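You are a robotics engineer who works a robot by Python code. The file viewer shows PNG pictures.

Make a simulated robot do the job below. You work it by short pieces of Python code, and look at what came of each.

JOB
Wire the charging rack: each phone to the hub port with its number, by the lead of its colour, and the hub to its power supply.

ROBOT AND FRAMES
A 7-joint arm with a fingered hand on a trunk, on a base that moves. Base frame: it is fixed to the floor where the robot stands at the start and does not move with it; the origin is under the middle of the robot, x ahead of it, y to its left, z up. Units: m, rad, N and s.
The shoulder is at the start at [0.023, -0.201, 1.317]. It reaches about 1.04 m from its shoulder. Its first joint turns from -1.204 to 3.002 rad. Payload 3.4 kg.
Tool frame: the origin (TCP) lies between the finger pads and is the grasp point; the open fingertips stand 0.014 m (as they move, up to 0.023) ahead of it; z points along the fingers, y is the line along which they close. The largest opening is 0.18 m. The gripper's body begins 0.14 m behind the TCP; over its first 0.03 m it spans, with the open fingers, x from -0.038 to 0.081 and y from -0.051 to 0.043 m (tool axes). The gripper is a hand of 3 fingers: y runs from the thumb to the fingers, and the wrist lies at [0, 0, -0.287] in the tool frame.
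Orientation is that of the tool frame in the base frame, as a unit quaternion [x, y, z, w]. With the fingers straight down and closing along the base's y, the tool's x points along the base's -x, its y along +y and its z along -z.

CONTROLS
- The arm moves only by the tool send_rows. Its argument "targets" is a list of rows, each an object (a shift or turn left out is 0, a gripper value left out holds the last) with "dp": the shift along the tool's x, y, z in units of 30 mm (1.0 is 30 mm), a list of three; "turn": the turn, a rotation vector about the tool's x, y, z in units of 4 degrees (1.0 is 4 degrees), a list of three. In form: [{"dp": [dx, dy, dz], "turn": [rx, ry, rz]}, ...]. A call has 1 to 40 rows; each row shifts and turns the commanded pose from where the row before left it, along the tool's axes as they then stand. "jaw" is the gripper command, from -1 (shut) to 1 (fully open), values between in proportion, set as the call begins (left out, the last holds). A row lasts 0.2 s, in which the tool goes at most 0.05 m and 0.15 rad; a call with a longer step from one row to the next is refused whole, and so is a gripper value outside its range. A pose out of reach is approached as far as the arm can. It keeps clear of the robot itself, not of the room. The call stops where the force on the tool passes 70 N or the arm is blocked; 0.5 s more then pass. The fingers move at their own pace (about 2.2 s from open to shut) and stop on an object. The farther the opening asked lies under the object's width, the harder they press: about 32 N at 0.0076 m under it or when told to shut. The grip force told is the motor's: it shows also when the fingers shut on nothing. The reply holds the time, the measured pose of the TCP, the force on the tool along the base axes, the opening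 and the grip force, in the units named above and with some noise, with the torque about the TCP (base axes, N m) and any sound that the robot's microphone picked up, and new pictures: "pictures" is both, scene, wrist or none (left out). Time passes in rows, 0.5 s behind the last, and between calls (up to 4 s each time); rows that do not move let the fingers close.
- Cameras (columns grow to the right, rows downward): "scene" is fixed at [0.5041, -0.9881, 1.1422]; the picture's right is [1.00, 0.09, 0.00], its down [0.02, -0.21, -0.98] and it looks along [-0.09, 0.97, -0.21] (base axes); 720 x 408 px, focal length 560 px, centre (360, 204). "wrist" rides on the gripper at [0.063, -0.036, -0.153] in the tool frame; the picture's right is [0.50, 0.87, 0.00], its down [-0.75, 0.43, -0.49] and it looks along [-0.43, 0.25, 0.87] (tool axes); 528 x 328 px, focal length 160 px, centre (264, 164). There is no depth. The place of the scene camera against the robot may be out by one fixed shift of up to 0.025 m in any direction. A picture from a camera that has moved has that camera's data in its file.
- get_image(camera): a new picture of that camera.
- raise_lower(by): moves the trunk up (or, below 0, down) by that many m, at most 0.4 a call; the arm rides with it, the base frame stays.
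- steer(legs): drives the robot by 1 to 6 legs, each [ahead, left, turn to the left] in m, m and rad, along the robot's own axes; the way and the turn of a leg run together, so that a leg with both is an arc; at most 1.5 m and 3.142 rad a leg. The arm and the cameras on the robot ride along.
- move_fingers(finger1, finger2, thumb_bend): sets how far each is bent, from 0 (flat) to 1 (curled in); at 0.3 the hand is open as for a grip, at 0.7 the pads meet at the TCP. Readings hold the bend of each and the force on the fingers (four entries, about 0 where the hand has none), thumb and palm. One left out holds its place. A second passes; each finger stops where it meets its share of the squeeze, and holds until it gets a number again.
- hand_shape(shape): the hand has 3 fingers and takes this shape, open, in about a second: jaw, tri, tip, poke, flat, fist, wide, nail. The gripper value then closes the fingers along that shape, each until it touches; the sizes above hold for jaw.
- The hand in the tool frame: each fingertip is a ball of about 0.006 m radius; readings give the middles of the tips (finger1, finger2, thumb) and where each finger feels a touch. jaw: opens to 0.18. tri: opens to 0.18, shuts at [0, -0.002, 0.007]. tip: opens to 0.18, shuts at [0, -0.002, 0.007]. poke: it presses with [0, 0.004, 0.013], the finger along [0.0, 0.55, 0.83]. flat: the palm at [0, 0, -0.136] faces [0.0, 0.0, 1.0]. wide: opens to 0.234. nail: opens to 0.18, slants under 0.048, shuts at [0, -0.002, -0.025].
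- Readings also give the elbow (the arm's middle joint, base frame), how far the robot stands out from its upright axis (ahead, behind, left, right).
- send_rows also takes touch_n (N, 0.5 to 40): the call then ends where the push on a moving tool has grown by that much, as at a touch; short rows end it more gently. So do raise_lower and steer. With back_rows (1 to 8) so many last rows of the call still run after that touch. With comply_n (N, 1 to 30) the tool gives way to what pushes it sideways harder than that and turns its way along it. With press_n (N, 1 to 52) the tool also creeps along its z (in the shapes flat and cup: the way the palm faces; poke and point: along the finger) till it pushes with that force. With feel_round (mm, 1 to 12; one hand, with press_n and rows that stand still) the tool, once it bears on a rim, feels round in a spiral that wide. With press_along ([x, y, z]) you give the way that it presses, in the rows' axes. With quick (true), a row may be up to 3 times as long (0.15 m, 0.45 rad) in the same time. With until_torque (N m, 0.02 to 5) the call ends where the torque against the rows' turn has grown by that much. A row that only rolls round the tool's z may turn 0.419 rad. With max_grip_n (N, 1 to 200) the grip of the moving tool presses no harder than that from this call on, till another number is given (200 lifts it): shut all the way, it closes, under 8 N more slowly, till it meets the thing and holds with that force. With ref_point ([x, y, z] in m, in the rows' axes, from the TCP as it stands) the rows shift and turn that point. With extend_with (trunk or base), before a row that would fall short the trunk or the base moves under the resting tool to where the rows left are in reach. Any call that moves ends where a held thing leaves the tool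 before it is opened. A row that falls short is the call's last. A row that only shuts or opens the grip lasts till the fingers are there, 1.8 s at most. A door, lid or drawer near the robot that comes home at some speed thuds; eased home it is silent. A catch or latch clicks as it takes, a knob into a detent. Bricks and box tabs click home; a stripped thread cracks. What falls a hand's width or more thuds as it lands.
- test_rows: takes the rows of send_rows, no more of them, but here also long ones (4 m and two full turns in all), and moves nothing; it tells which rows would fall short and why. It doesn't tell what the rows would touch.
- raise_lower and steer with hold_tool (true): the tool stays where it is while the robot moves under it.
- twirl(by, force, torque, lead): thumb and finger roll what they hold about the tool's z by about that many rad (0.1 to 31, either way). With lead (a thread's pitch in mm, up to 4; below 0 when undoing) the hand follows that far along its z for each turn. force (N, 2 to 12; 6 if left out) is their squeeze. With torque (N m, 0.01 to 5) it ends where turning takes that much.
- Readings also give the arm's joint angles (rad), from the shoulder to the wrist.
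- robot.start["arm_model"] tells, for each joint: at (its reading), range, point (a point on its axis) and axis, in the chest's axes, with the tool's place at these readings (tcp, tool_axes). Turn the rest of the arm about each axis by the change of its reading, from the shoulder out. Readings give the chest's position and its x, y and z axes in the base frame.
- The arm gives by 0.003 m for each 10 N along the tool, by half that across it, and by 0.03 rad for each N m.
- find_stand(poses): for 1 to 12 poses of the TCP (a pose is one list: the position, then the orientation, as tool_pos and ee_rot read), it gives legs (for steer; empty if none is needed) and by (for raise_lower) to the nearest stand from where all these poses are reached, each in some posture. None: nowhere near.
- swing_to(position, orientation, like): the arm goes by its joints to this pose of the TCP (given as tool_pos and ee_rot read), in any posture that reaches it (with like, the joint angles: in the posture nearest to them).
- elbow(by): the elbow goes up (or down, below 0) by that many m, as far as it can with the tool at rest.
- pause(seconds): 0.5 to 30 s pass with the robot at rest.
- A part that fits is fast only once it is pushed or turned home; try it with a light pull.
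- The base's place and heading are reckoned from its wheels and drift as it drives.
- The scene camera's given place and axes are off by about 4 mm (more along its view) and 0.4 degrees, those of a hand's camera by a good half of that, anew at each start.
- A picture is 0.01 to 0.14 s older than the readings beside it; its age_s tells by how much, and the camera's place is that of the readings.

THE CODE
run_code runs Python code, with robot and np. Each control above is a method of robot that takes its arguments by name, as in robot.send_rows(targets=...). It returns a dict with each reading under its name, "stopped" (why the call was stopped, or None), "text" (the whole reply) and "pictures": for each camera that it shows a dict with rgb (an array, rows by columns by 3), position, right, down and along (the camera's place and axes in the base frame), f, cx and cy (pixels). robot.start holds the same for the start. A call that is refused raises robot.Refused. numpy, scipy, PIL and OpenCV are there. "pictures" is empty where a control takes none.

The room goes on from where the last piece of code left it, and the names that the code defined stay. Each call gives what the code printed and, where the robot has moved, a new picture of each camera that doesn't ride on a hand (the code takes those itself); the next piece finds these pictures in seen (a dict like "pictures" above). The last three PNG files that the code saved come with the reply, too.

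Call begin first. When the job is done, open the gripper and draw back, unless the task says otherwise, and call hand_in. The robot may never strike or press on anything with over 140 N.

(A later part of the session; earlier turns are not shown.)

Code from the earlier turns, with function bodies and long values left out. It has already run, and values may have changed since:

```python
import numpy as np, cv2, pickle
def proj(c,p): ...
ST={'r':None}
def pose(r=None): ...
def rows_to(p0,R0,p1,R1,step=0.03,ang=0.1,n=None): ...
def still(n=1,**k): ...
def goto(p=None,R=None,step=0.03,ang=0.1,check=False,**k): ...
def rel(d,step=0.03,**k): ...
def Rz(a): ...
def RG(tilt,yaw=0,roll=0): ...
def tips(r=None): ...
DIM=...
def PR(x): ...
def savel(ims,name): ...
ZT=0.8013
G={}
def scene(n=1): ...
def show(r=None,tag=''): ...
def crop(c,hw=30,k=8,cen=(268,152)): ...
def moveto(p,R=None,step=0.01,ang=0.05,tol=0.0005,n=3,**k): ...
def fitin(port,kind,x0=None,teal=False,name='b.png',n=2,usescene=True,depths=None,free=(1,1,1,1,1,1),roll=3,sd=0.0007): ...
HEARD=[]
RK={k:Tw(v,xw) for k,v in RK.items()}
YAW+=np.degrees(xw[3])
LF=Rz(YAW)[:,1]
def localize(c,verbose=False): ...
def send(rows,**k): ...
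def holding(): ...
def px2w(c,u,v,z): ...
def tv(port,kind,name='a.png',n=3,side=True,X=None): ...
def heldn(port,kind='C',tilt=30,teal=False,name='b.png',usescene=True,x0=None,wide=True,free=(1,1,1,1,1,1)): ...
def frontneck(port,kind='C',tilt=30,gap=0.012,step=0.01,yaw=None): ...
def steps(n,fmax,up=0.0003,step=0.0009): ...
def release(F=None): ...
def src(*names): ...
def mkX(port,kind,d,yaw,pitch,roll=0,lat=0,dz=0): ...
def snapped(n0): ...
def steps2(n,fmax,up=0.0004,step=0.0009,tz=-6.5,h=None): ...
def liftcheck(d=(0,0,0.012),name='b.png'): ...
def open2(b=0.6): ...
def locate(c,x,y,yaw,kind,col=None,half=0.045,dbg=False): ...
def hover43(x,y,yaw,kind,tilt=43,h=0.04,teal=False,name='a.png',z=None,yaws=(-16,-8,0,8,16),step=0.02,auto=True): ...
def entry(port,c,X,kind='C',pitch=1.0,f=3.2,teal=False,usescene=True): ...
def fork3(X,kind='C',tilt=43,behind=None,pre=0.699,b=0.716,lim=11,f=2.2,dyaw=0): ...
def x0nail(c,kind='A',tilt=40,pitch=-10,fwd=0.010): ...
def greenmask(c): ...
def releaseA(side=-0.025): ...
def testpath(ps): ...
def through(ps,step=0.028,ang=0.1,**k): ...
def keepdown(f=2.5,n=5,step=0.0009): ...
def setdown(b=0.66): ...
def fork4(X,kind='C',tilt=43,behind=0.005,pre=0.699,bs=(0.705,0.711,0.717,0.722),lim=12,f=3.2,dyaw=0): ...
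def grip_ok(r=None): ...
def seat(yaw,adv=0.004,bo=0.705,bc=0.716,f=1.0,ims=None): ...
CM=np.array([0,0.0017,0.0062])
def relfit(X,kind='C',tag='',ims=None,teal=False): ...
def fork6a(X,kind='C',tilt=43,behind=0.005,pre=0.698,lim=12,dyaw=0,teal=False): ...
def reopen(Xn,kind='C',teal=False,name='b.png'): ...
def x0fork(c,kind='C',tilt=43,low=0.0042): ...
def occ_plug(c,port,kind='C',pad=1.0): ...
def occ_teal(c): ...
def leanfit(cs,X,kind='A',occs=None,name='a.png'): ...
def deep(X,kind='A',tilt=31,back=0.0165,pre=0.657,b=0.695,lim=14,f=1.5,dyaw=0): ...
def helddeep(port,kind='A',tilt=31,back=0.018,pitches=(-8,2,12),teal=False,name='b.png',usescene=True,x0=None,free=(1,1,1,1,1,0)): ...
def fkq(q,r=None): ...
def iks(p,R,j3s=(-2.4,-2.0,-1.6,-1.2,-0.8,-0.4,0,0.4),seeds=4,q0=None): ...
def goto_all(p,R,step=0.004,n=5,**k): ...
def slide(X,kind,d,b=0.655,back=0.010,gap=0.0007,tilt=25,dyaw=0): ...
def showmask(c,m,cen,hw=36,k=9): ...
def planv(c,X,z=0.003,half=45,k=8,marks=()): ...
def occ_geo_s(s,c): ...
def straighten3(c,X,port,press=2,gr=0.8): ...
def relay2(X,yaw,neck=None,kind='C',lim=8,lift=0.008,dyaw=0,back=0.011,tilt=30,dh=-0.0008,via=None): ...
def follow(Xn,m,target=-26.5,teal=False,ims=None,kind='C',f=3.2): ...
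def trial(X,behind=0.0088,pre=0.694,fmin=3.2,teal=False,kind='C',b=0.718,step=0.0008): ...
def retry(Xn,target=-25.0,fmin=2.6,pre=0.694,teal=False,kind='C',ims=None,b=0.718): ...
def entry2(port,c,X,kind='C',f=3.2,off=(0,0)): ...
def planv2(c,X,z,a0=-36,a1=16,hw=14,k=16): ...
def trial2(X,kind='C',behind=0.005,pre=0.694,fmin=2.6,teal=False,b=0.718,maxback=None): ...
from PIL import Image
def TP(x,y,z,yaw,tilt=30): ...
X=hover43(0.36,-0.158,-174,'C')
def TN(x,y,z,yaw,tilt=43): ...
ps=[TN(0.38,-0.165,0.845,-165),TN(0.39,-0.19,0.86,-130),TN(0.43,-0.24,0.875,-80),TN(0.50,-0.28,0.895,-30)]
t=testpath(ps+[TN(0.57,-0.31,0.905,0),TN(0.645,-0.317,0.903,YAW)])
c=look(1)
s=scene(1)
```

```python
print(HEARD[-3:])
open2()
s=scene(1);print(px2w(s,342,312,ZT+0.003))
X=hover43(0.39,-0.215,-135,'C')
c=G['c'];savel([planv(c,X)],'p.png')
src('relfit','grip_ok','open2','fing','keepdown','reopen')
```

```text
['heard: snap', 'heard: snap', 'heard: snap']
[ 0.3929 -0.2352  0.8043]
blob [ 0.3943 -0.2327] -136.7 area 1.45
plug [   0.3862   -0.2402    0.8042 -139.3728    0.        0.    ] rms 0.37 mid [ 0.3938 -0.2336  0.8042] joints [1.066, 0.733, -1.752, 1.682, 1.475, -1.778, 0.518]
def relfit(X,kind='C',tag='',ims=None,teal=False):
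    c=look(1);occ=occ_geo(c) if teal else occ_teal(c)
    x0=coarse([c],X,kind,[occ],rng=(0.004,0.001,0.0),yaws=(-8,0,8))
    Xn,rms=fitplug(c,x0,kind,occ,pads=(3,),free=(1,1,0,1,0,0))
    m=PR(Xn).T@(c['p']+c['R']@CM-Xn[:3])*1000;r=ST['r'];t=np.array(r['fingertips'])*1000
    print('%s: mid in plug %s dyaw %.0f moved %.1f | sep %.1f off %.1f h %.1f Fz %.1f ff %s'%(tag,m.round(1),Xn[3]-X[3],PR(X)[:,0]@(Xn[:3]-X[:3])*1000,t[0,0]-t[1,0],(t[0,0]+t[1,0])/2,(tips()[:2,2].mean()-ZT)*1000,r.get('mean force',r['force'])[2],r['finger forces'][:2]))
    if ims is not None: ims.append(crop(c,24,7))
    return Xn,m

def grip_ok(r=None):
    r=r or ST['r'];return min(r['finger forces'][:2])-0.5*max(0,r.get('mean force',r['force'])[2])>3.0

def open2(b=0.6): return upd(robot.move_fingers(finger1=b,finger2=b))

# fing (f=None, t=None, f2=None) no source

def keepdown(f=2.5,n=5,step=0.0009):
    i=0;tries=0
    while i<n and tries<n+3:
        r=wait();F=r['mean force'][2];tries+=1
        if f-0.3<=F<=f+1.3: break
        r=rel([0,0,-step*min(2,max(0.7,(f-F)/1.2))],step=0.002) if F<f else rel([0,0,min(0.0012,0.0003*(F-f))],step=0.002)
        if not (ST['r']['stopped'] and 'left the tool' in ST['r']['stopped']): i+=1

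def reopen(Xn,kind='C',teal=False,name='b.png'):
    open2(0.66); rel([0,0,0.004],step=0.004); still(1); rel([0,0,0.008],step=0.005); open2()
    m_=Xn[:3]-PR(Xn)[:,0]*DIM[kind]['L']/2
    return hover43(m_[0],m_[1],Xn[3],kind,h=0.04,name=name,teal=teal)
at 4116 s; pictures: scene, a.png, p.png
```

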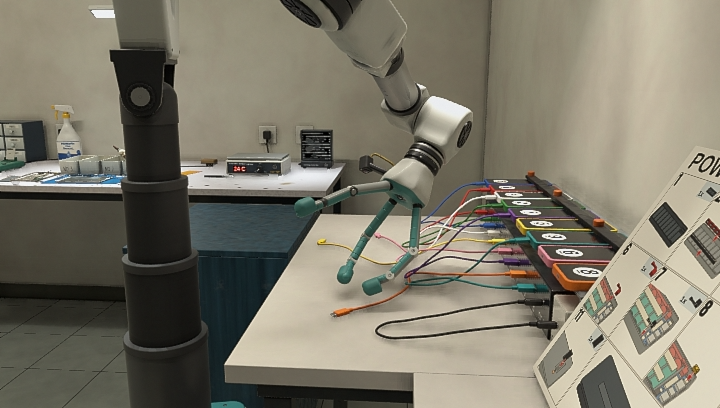

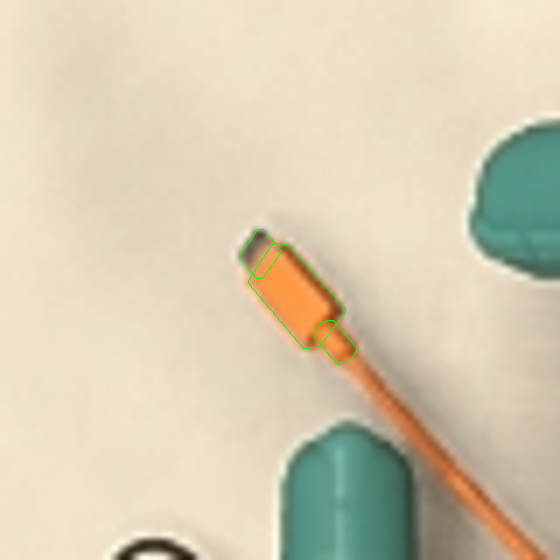

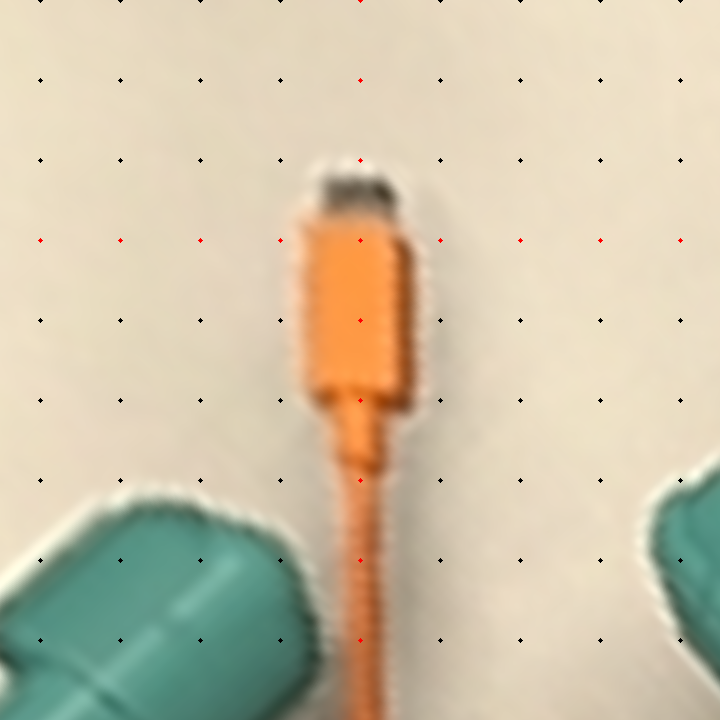

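```python
Xn,ok=trial2(X,behind=0.005,pre=0.694,fmin=2.6,maxback=-26.0)
```

```text
above: mid in plug [-25.3   1.4  15.8] dyaw 1 moved 0.4 | sep 15.8 off 0.1 h 15.7 Fz 0.2 ff [0.0, 0.0]
touch: mid in plug [-25.9   0.3   7. ] dyaw -1 moved 0.9 | sep 14.9 off 0.9 h 7.2 Fz 1.9 ff [0.7, 0.3]
d0 F [0.52, 0.8, 3.21] ff [3.2, 1.2] tips [ 6.6  4.   8.5 -6.4  4.9  7.8] mid 406.5 -224.2 h5.5 tch [ 0. -2. -7. -2.  0. -5.]  
down: mid in plug [-25.6   0.3   6.1] dyaw 1 moved -0.7 | sep 13.0 off 0.1 h 5.5 Fz 3.2 ff [3.2, 1.2]
closed F [0.74, -0.56, 1.61] ff [0.1, 0.0] tips [ 2.4 -2.6  5.  -6.3  2.6  6.8] mid 406.4 -228.3 h9.2 tch [nan nan nan nan nan nan]  
ok False
closed: mid in plug [-29.1   1.    5.6] dyaw 6 moved 3.8 | sep 8.7 off -1.9 h 9.2 Fz 1.6 ff [0.1, 0.0]
at 4129 s; pictures: scene, a.png
```

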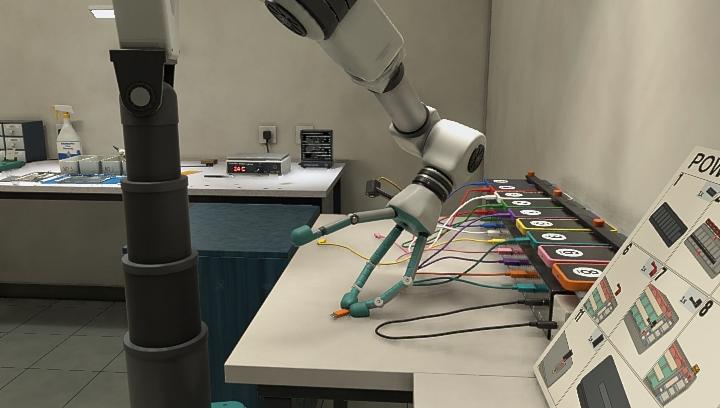

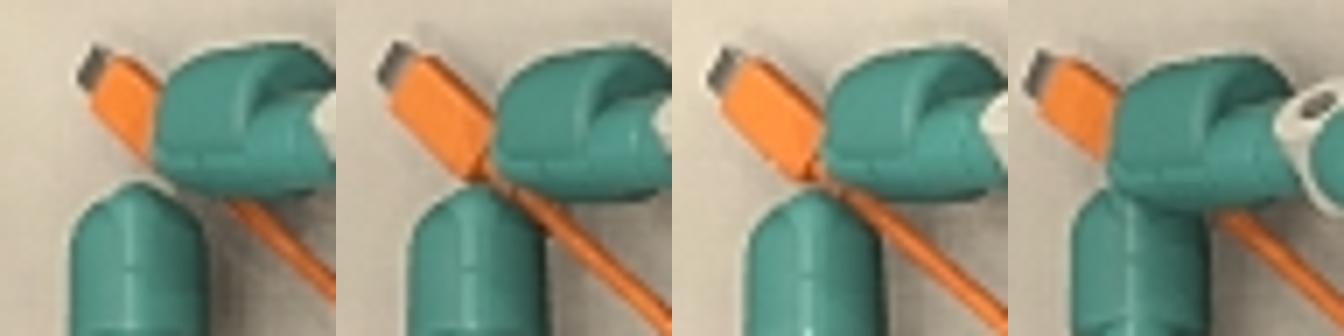

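```python
ims=[];Xn,ok=retry(Xn,target=-25.0,ims=ims);savel(ims,'a.png')
```

```text
open: mid in plug [-27.6  -0.9  10.5] dyaw -5 moved -1.5 | sep 13.9 off -0.1 h 10.0 Fz -0.4 ff [0.0, 0.0]
touch: mid in plug [-25.4   0.7   6.6] dyaw 3 moved -0.0 | sep 14.9 off 0.3 h 6.2 Fz 2.0 ff [0.2, 1.7]
d0 F [0.2, 0.44, 1.16] ff [0.7, 1.0] tips [ 6.1  3.2  7.9 -8.1  3.8  7.3] mid 405.0 -228.6 h6.5 tch [ 1. -3. -5. -4.  2. -5.]  
!! stopped in row 1: the held thing left the tool; the commanded pose is now the measured one
STOPPED stopped in row 1: the held thing left the tool; the commanded pose is now the measured one
!! stopped in row 2: the held thing left the tool; the commanded pose is now the measured one
STOPPED stopped in row 2: the held thing left the tool; the commanded pose is now the measured one
d1 F [0.1, 0.0, -0.09] ff [0.2, 0.1] tips [ 6.7  3.9  6.8 -7.2  3.2  7.4] mid 405.1 -227.9 h6.6 tch [nan nan nan nan nan nan]  
d2 F [0.69, 0.28, 4.68] ff [2.0, 3.2] tips [ 7.6  3.5  8.  -7.2  3.2  7.4] mid 404.6 -227.6 h6.3 tch [-0. -3. -7. -2.  0. -8.]  
down: mid in plug [-29.8  -0.2   6.3] dyaw -3 moved 4.2 | sep 14.8 off 0.2 h 6.3 Fz 4.7 ff [2.0, 3.2]
closed F [-0.38, 0.01, 0.25] ff [0.5, 1.0] tips [ 4.8  2.9  6.3 -4.4  2.6  6. ] mid 404.0 -227.8 h7.1 tch [-1. -5. -2. -5. -1. -3.]  
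ok False
closed: mid in plug [-29.7   0.5   4.6] dyaw 5 moved 0.7 | sep 9.2 off 0.2 h 7.1 Fz 0.2 ff [0.5, 1.0]
at 4143 s; pictures: scene, a.png
```

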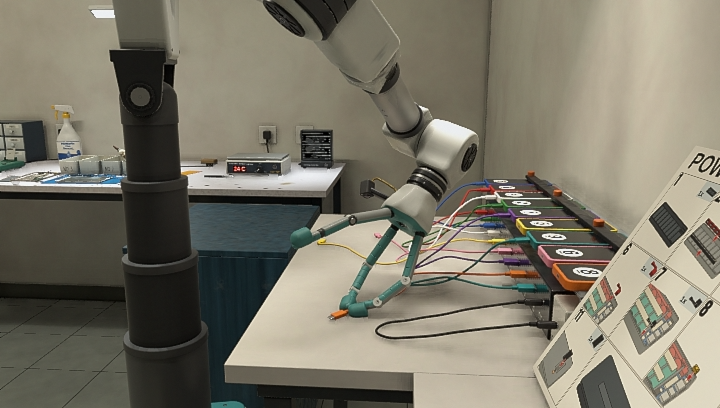

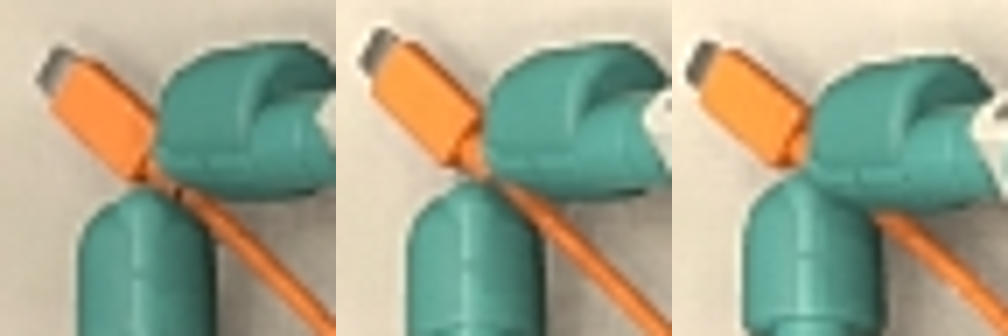

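```python
def retry2(Xn,target=-25.0,fmin=2.6,pre=0.694,kind='C',ims=None,b=0.718,tn=2.6,maxback=-26.5):
    p0,R=pose()
    goto_all(p0+[0,0,0.0055],R,step=0.002,max_grip_n=12);open2(pre);still(1)
    Xn,m=relfit(Xn,kind,'open',None)
    R1=RG(43,Xn[3]);cm=pose()[0]+pose()[1]@CM+PR(Xn)[:,0]*(target-m[0])/1000-PR(Xn)[:,1]*m[1]/1000
    goto_all(cm-R1@CM,R1,step=0.002);still(1)
    rel([0,0,-0.010],step=0.0008,touch_n=tn);wait();Xn,m=relfit(Xn,kind,'touch',ims)
    for i in range(3):
        if ST['r']['mean force'][2]>fmin: break
        goto_all(pose()[0]+[0,0,-0.0008],pose()[1],step=0.001);show(wait(),'d%d'%i);Xn,m=relfit(Xn,kind,'down',ims)
    if m[0]<maxback: return Xn,False
    open2(b);show(wait(),'closed');ok=grip_ok();print('ok',ok)
    Xn,m=relfit(Xn,kind,'closed',ims);return Xn,ok
ims=[];Xn,ok=retry2(Xn,target=-25.3,ims=ims);savel(ims,'a.png')
```

```text
open: mid in plug [-28.6  -0.3   9.2] dyaw -7 moved -2.3 | sep 16.2 off -0.1 h 9.0 Fz -0.2 ff [0.1, 0.2]
touch: mid in plug [-26.1   0.4   7.1] dyaw 2 moved 2.2 | sep 14.7 off 1.0 h 6.9 Fz 5.2 ff [3.1, 2.8]
closed F [-0.02, -0.25, 0.03] ff [5.4, 5.4] tips [ 4.3  0.4  6.4 -4.7 -0.5  5.9] mid 400.8 -231.2 h9.3 tch [-1. -3. -6. -2. -1. -7.]  
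ok True
closed: mid in plug [-28.6   0.2   5.5] dyaw -2 moved 2.1 | sep 9.0 off -0.2 h 9.3 Fz 0.0 ff [5.4, 5.4]
at 4150 s; pictures: scene, a.png
```

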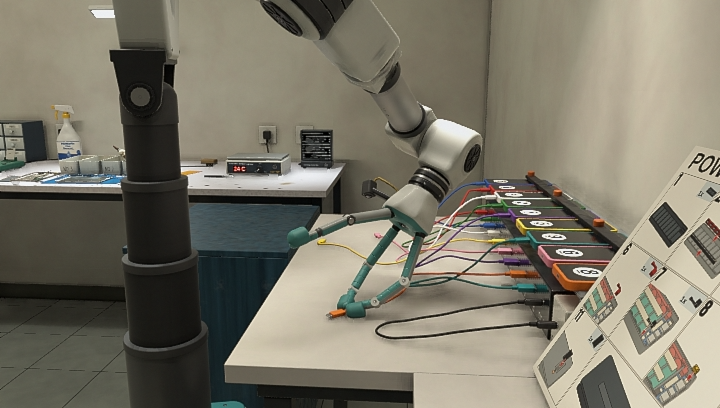

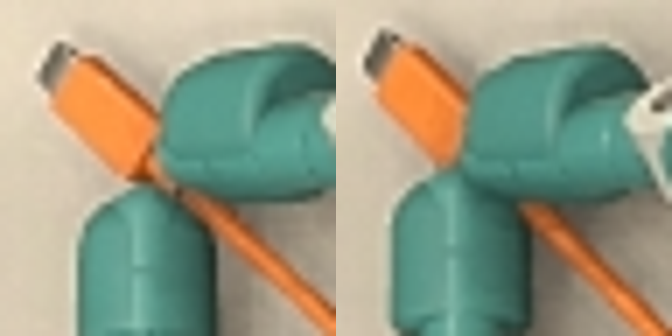

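```python
liftcheck((0,0,0.01))
m=tips()[:2].mean(0)
for yw in (-120,-100,-80,-60):
    through([TN(m[0]-0.003,m[1]-0.004,ZT+0.019,yw)],step=0.006,ang=0.05);show(wait(),'t%d'%yw);holding()
c=look(1);s=scene(1)
savel([crop(c,40,7),crop(s,35,8,cen=tuple(int(v) for v in proj(s,tips()[:2].mean(0))))],'c.png')
```

```text
lift F [0.34, -0.11, -0.39] ff [5.3, 5.3] tips [ 4.3  0.4  6.4 -4.7 -0.5  5.9] mid 401.4 -231.9 h18.8 tch [-1. -2. -6. -2.  0. -8.]  
rows 7
t-120 F [0.11, -0.13, -0.07] ff [5.5, 5.5] tips [ 4.3  0.4  6.4 -4.7 -0.5  5.9] mid 396.3 -237.5 h21.0 tch [-0. -2. -6. -3. -1. -8.]  
rows 7
t-100 F [-0.38, 0.23, 0.32] ff [5.4, 5.6] tips [ 4.3  0.4  6.4 -4.7 -0.5  5.9] mid 400.3 -237.3 h19.8 tch [ 2. -2. -6. -2. -1. -7.]  
rows 8
t-80 F [0.15, 0.2, -0.28] ff [5.4, 6.2] tips [ 5.3  4.2  7.1 -4.7  4.1  6.9] mid 396.7 -234.4 h17.6 tch [ 3. -1. -6. -3. -2. -6.]  
rows 8
t-60 F [0.41, 0.18, 0.35] ff [5.5, 6.2] tips [ 5.3  4.2  7.1 -4.7  4.1  6.9] mid 399.6 -237.5 h16.2 tch [ 3. -2. -5. -2. -4. -7.]
at 4162 s; pictures: scene, b.png, c.png
```

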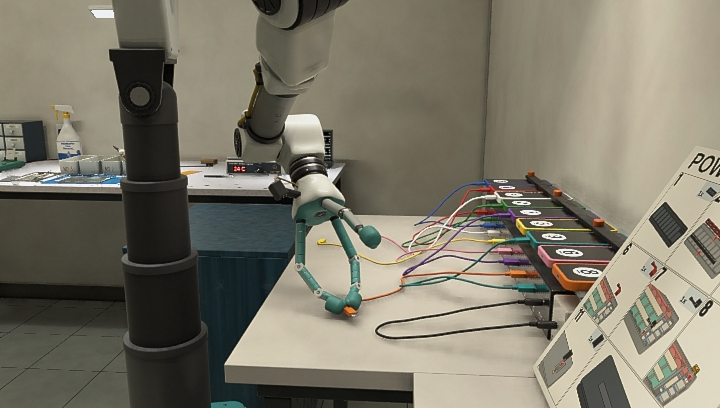

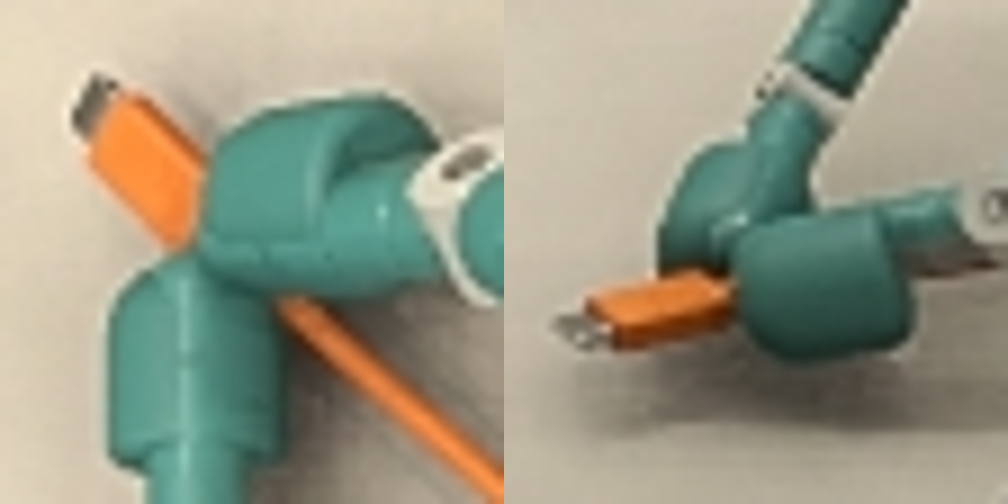

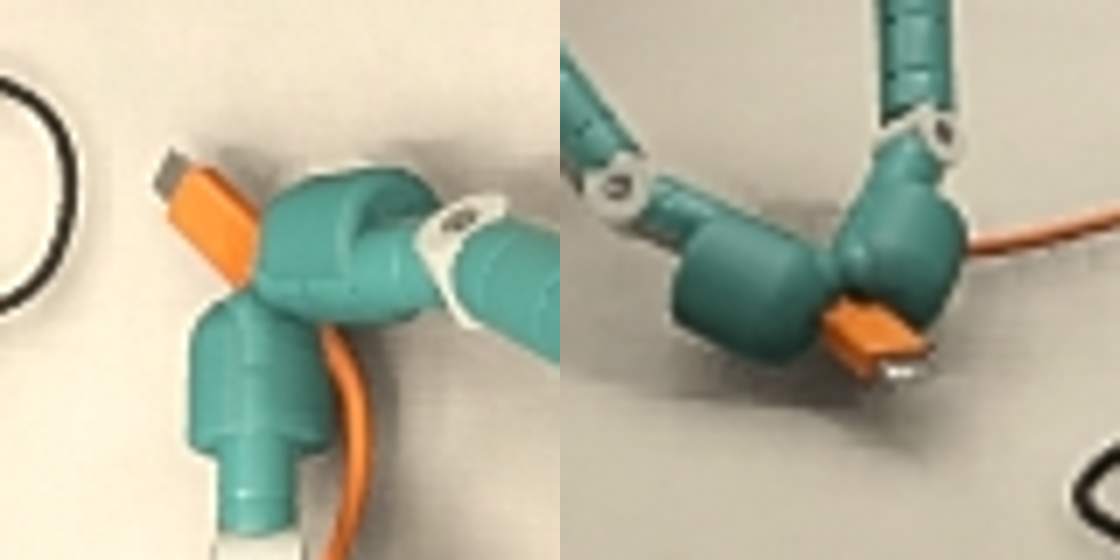

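```python
for q in [(0.41,-0.24,0.845,-50),(0.46,-0.26,0.865,-30),(0.52,-0.29,0.885,-12),(0.575,-0.312,0.902,YAW)]:
    through([TN(*q)],step=0.006,ang=0.05);show(wait(),'c');holding()
c=look(1);s=scene(1)
Image.fromarray(c['rgb']).resize((1584,984),Image.LANCZOS).save('w.png')
savel([crop(s,130,4,cen=(470,270))],'s.png');print(ST['r']['joint angles'],ST['r']['elbow'])
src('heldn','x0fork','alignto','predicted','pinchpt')
```

```text
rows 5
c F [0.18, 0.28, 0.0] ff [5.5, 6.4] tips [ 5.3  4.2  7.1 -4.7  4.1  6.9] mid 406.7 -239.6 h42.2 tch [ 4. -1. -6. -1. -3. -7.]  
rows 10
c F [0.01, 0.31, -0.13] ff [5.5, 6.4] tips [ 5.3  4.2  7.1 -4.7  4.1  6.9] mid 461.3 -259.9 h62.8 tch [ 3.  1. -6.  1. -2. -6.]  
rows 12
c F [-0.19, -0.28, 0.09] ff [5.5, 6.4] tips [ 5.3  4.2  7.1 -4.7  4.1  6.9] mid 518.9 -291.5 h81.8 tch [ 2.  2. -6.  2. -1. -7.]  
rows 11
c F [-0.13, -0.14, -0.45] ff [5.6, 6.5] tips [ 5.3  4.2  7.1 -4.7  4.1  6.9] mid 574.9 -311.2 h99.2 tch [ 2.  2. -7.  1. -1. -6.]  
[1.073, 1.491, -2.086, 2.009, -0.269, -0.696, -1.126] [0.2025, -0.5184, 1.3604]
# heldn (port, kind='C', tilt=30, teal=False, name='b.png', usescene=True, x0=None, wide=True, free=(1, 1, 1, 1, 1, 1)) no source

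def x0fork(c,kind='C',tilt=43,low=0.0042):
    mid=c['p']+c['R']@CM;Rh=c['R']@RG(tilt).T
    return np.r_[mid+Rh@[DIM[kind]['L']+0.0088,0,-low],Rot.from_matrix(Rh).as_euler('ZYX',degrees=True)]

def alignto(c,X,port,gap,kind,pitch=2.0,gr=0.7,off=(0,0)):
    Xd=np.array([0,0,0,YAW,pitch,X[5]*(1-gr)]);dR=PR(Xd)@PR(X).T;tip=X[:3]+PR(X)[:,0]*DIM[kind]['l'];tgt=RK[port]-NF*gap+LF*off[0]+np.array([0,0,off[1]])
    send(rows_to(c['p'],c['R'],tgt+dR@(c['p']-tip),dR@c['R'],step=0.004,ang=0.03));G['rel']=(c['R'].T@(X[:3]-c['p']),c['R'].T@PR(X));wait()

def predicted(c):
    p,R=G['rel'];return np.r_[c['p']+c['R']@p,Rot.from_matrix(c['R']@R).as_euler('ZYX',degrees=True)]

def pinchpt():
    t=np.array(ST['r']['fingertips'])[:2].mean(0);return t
at 4173 s; pictures: scene, w.png, s.png
```

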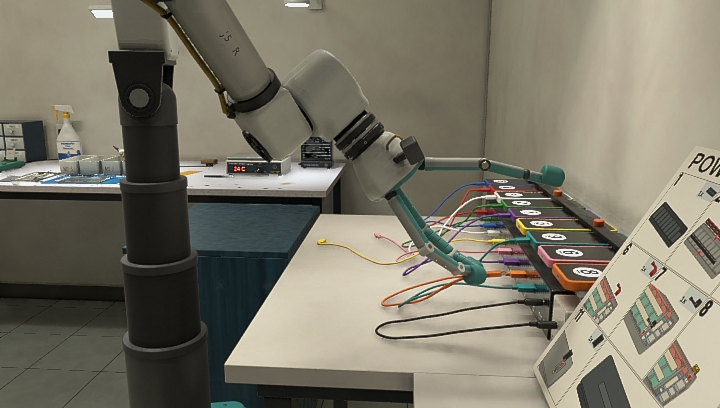

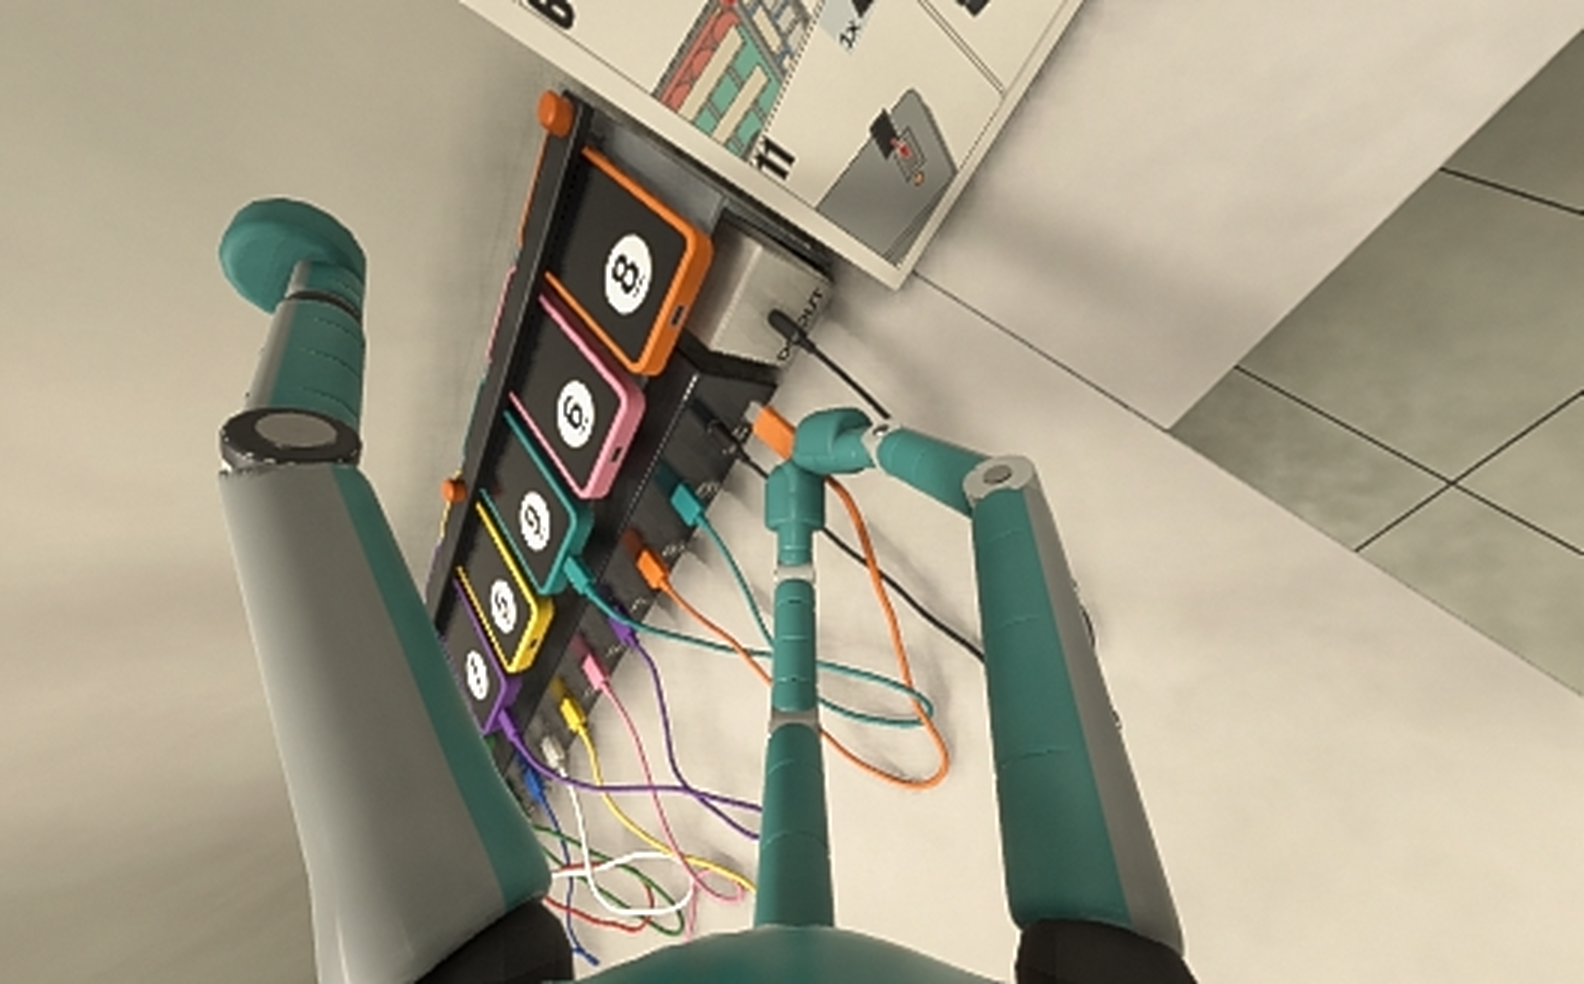

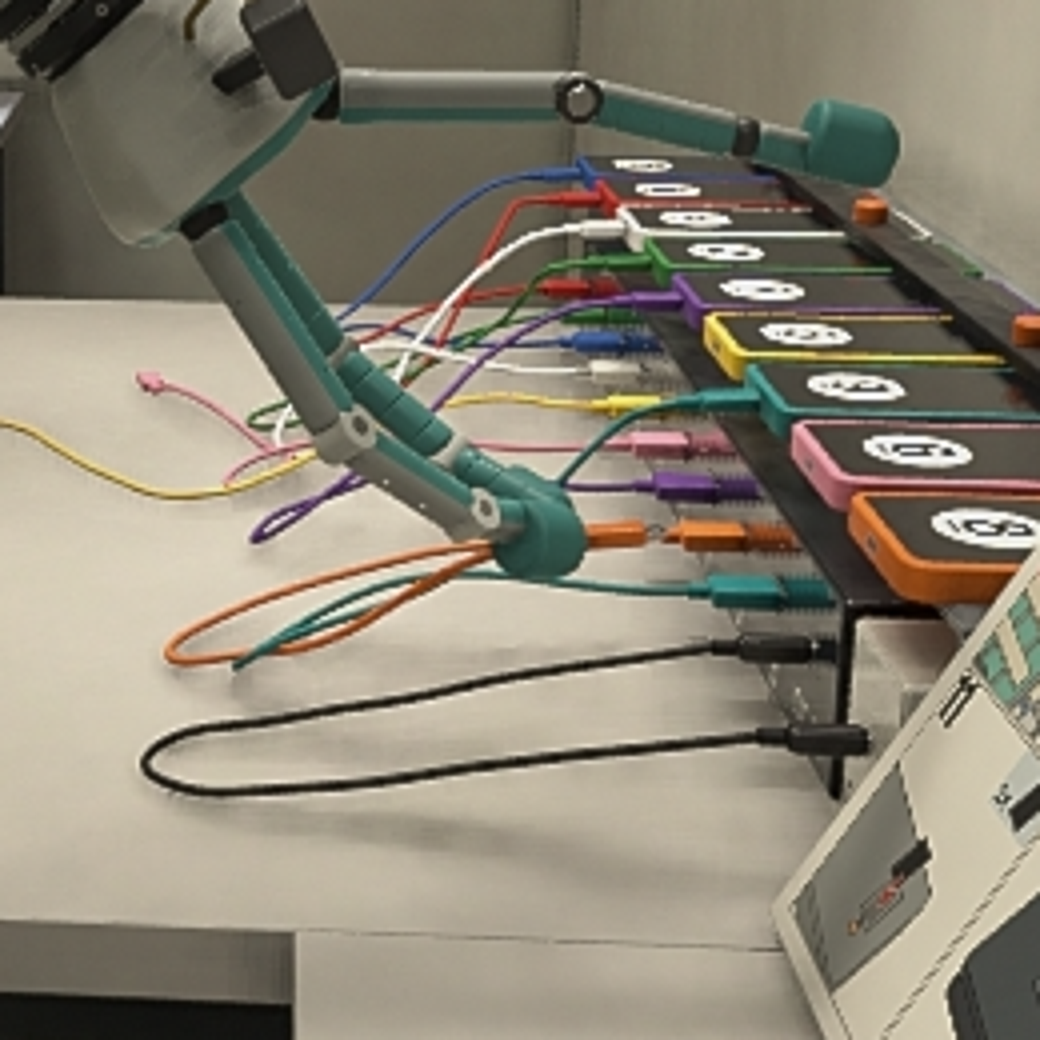

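```python
port='orange';G['low']=0.004
frontneck(port,tilt=43,gap=0.015,step=0.006);holding()
c=localize(look(2)); c,X=heldn(port,tilt=43,x0=x0fork(c))
```

```text
front F [-0.25, 0.17, -0.11] ff [5.5, 6.5] tips [ 5.3  4.2  7.1 -4.7  4.1  6.9] mid 621.6 -317.5 h101.0 tch [ 3.  2. -6.  2. -2. -6.]  
heldn tip [-13.4   1.7   1.2] [ 1.9 -4.3 -4. ] rms 0.58 pinch [-27.4   0.    0.9]
at 4176 s; pictures: scene, b.png
```

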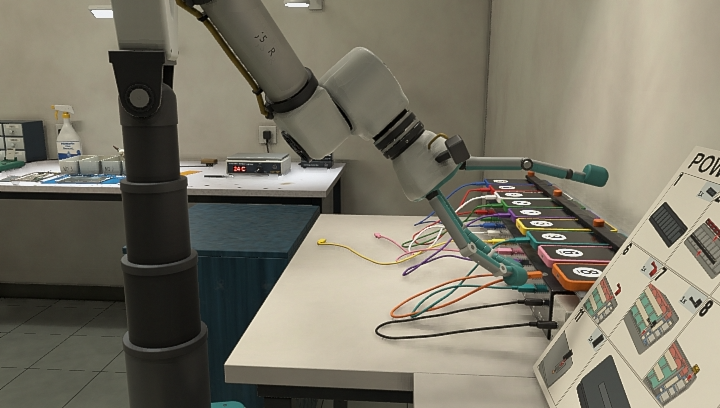

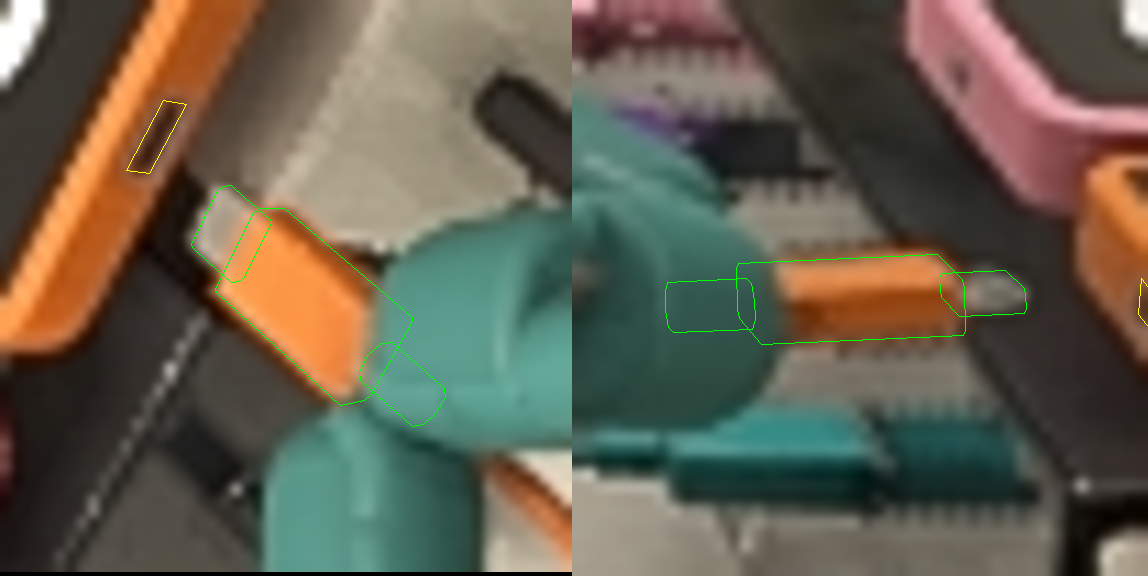

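```python
c,X=entry(port,c,X)
```

```text
heldn tip [-3.4  0.5  0.8] [ 1.2 -0.3 -3.3] rms 0.56 pinch [-26.9  -0.2   1.3]
appr [-3.2 -0.4 -0.6]
appr [-2.4 -0.3  0.2]
touch F [-0.94, -0.44, -0.36] ff [6.1, 6.7] tips [ 5.3  4.2  7.1 -5.1  5.5  6.3] mid 635.2 -317.8 h103.0 tch [ 2.  2. -6.  3. -3. -6.]  
p0 F [-1.71, -0.06, 0.08] ff [6.0, 7.7] tips [ 5.3  4.2  7.1 -5.1  5.5  6.3] mid 635.5 -318.8 h103.9 tch [ 1.  2. -7.  3. -2. -7.]  
p1 F [-2.4, -0.06, -0.47] ff [5.2, 6.6] tips [ 5.3  4.6  7.2 -5.1  5.5  6.3] mid 635.4 -318.6 h103.8 tch [ 1.  3. -6.  3. -1. -6.]  
p2 F [-2.82, 0.05, -0.31] ff [5.4, 6.8] tips [ 5.3  4.6  7.2 -5.1  5.5  6.3] mid 635.1 -319.8 h102.9 tch [ 1.  2. -7.  2. -2. -7.]  
p3 F [-3.11, -0.21, 0.2] ff [5.4, 6.4] tips [ 5.3  4.6  7.2 -5.   6.1  7.7] mid 637.7 -318.3 h102.6 tch [ 1.  3. -6.  2. -2. -6.]  
p4 F [-4.1, -0.28, -0.11] ff [6.1, 7.2] tips [ 5.3  4.6  7.2 -5.   6.1  7.7] mid 637.1 -319.9 h102.9 tch [ 2.  2. -6.  1. -2. -6.]  
pred [ 2.  -1.5  1.2]
at 4189 s; pictures: scene, b.png, a.png
```

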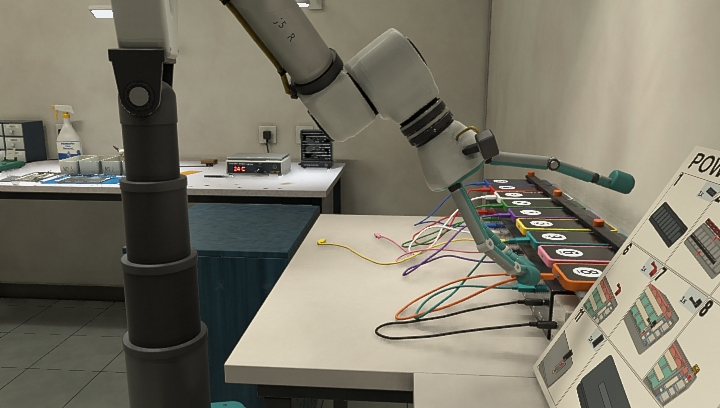

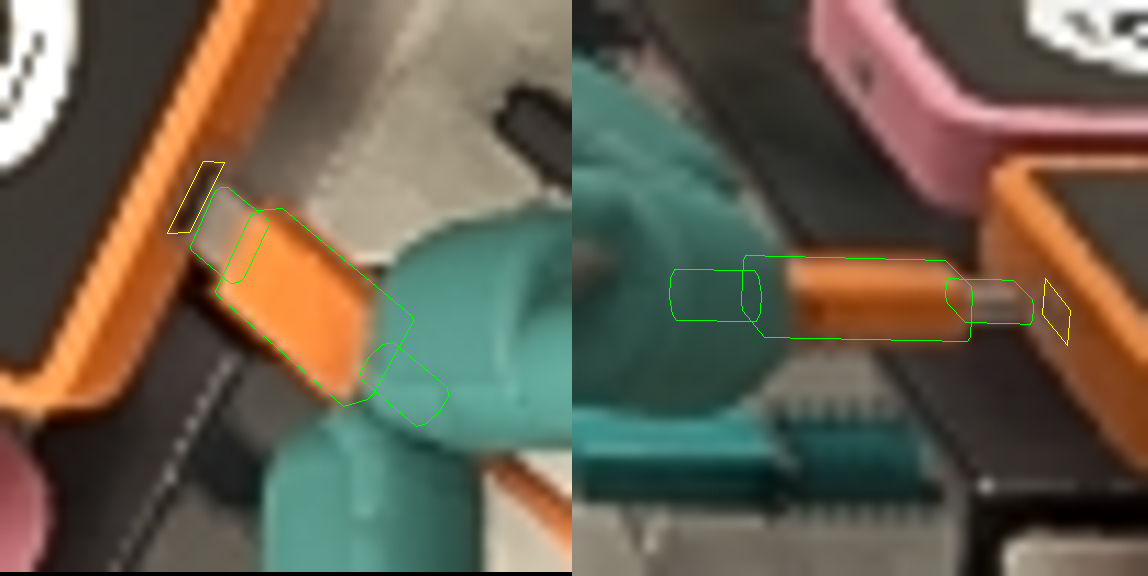

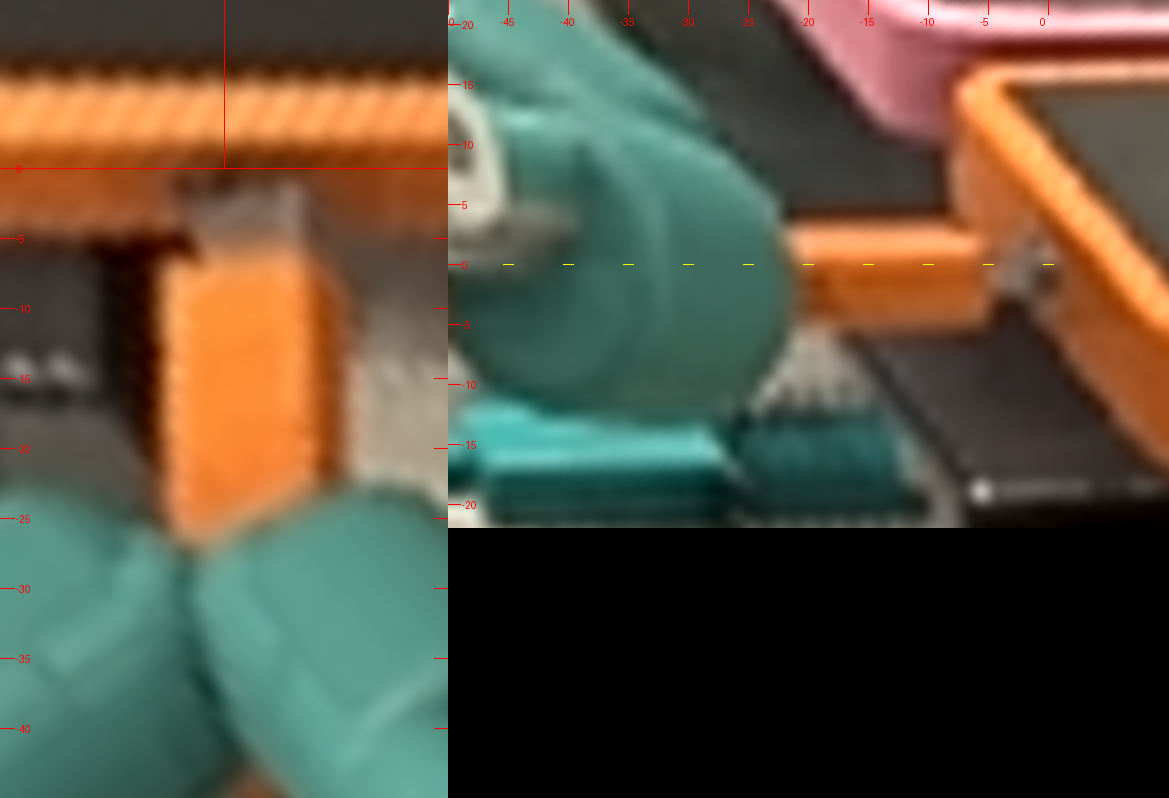

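```python
rel(LF*0.0009,step=0.0005);show(wait(),'left')
ok=steps2(8,7.0,up=0.0003,h=RK[port][2]+0.003,tz=-7.8)
c=tv(port,'C')
```

```text
left F [-3.53, 0.05, -0.21] ff [6.0, 6.4] tips [ 5.3  4.6  7.2 -5.   6.1  7.7] mid 637.1 -318.6 h103.0 tch [ 1.  3. -6.  1. -2. -7.]  
q0 F [-4.71, -0.72, -0.24] ff [7.1, 6.8] tips [ 5.3  4.6  7.2 -5.   6.1  7.7] mid 637.3 -318.8 h102.1 tch [ 2.  1. -6.  1. -1. -7.]  
q1 F [-4.65, -0.28, 0.37] ff [8.4, 5.4] tips [ 4.9  6.   6.7 -5.   5.7  7.4] mid 637.1 -318.9 h101.7 tch [ 4.  3. -5.  1. -2. -7.]  
q2 F [-0.46, -0.39, -0.14] ff [0.0, 0.0] tips [ 3.9  4.9  6.2 -2.8  3.3  6.4] mid 642.3 -318.3 h104.4 tch [nan nan nan nan nan nan]
at 4193 s; pictures: scene, a.png
```

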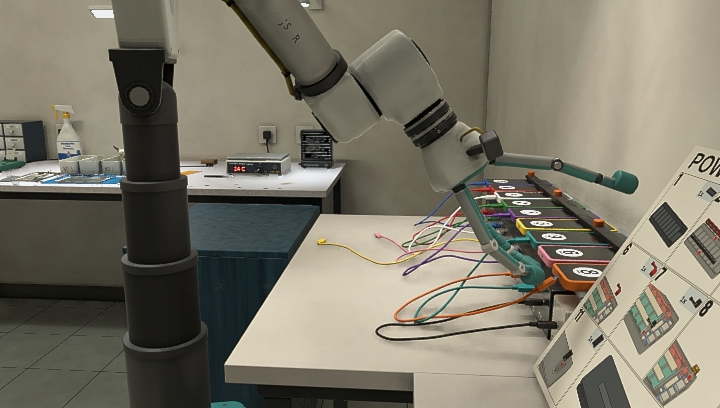

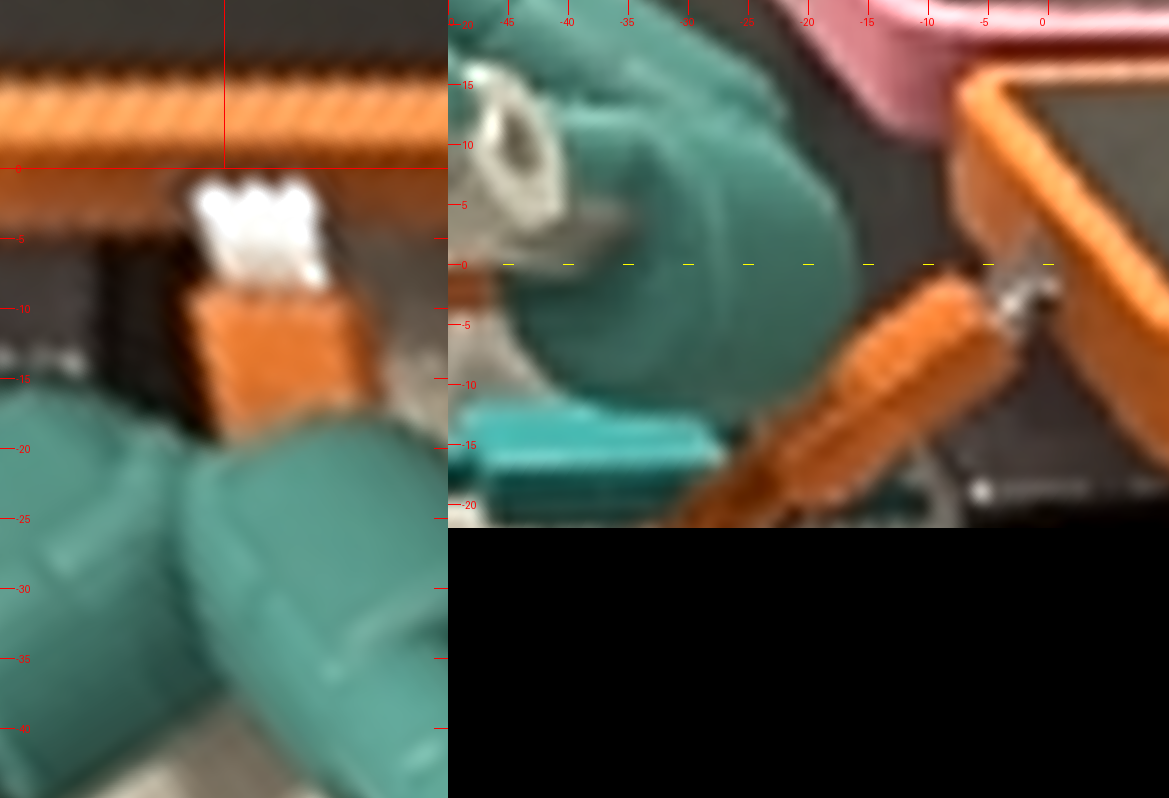

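```python
rel([-0.002,0,0.008],step=0.003);open2(0.63);still(1)
c,X=fitin(port,'C',mkX(port,'C',0.0003,3,-36,dz=-0.001),sd=0.0015,roll=8)
s=scene(2);savel([crop(s,60,8,cen=(510,295))],'s.png')
print(X, tips())
```

```text
fit [ -2.3 -37.8  -2.1] rms 0.58 tip [-0.3 -0.8 -0.1]
[  0.6637  -0.3178   0.8949  -2.3166 -37.8369  -2.0601] [[ 0.6345 -0.3348  0.9061]
 [ 0.6348 -0.2976  0.9088]
 [ 0.7387 -0.321   1.0166]]
at 4196 s; pictures: scene, b.png, s.png
```

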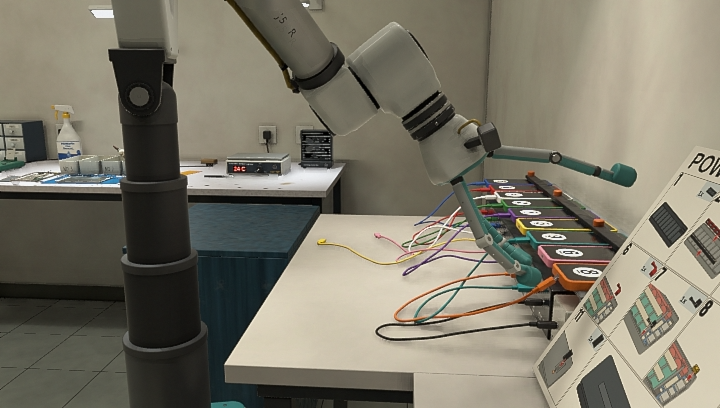

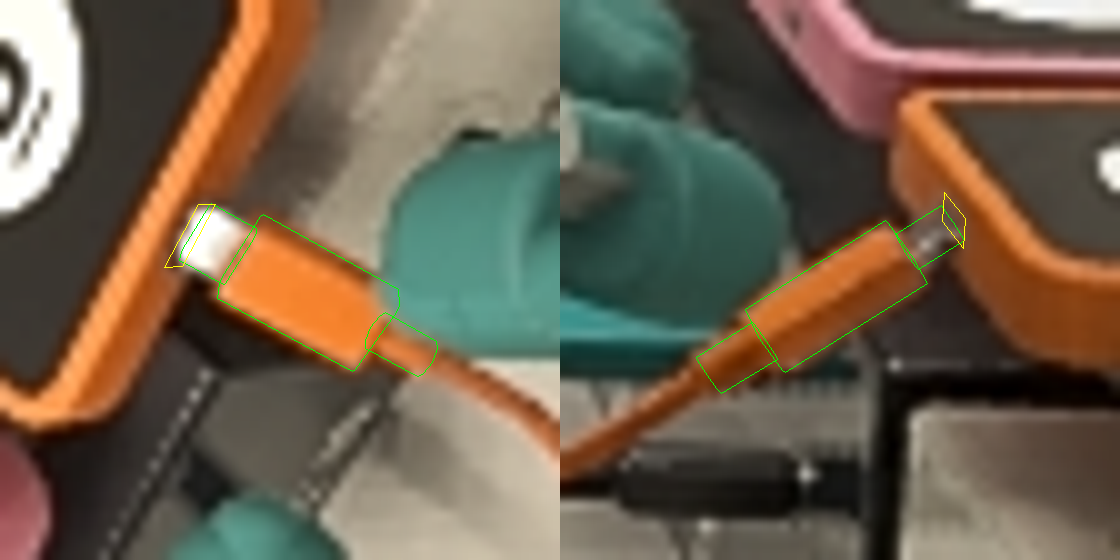

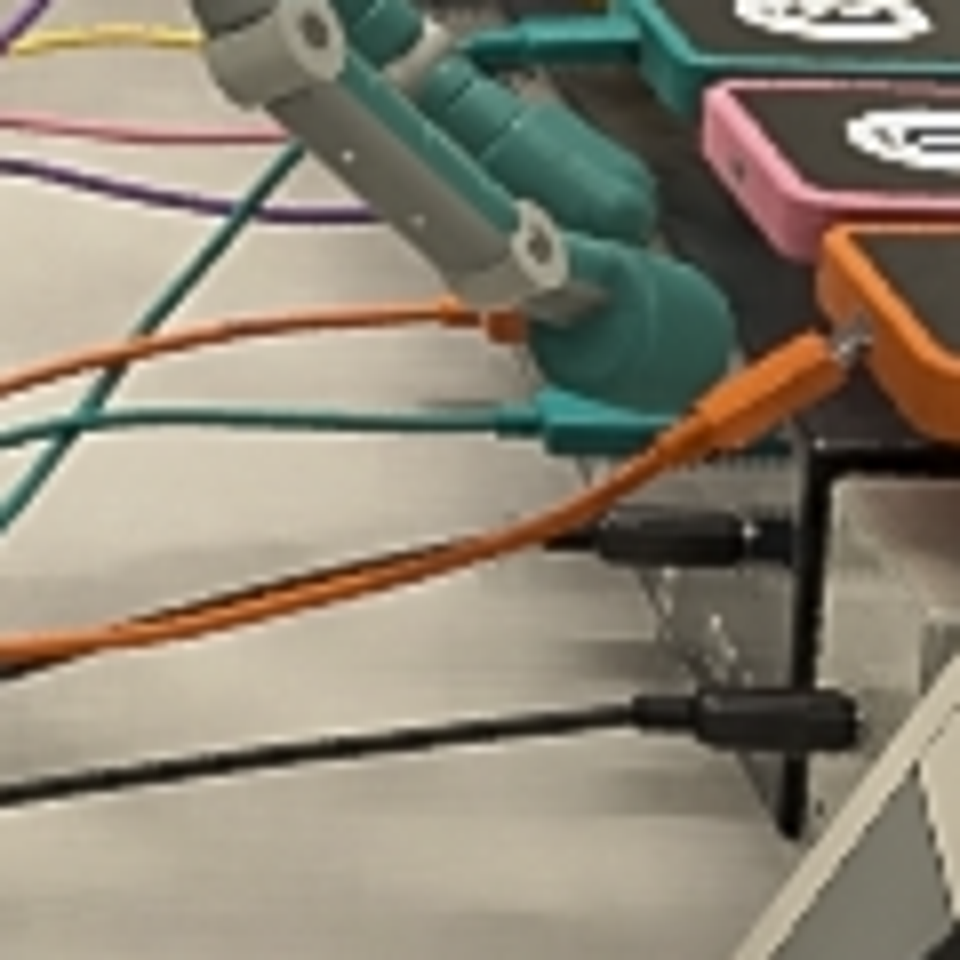

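```python
R=Rz(0)@RG(52);Rp=PR(X);pin=np.array([0,0.004,0.0068])
tgt=X[:3]-Rp[:,0]*(DIM['C']['L']+0.0072)+[0,0,-0.0003];p1=tgt-R@pin
print(tgt,testpath([(p1+[-0.004,0,0.026],R),(p1,R)]))
open2(0.66)
send(rows_to(c['p'],c['R'],p1+[-0.004,0,0.026],R,step=0.006,ang=0.04),max_grip_n=12);still(1)
c2=moveto(p1+[-0.001,0,0.008],R,step=0.003,tol=0.0006,n=2)
c2=moveto(p1,R,step=0.002,tol=0.0006,n=2);show(wait(),'around')
c,X2=fitin(port,'C',X,sd=0.0015,roll=8)
print('pin in plug',PR(X2).T@(c['p']+c['R']@pin-X2[:3])*1000)
```

```text
[ 0.6421 -0.3169  0.8778] (3, 'every row is in reach\nfingertips at the last pose, as now bent (base frame): [[0.639, -0.337, 0.871], [0.638, -0.299, 0.872], [0.712, -0.318, 1.003]]')
around F [0.03, 0.05, -0.16] ff [0.0, 0.1] tips [ 12.9   7.3   7.2 -13.5   8.    7.2] mid 640.3 -316.8 h72.9 tch [nan nan nan nan nan nan]  
fit [  0.8 -35.5  -2. ] rms 0.61 tip [-0.2 -0.2 -0.7]
pin in plug [-26.7916   0.4849  -0.7762]
at 4204 s; pictures: scene, b.png
```

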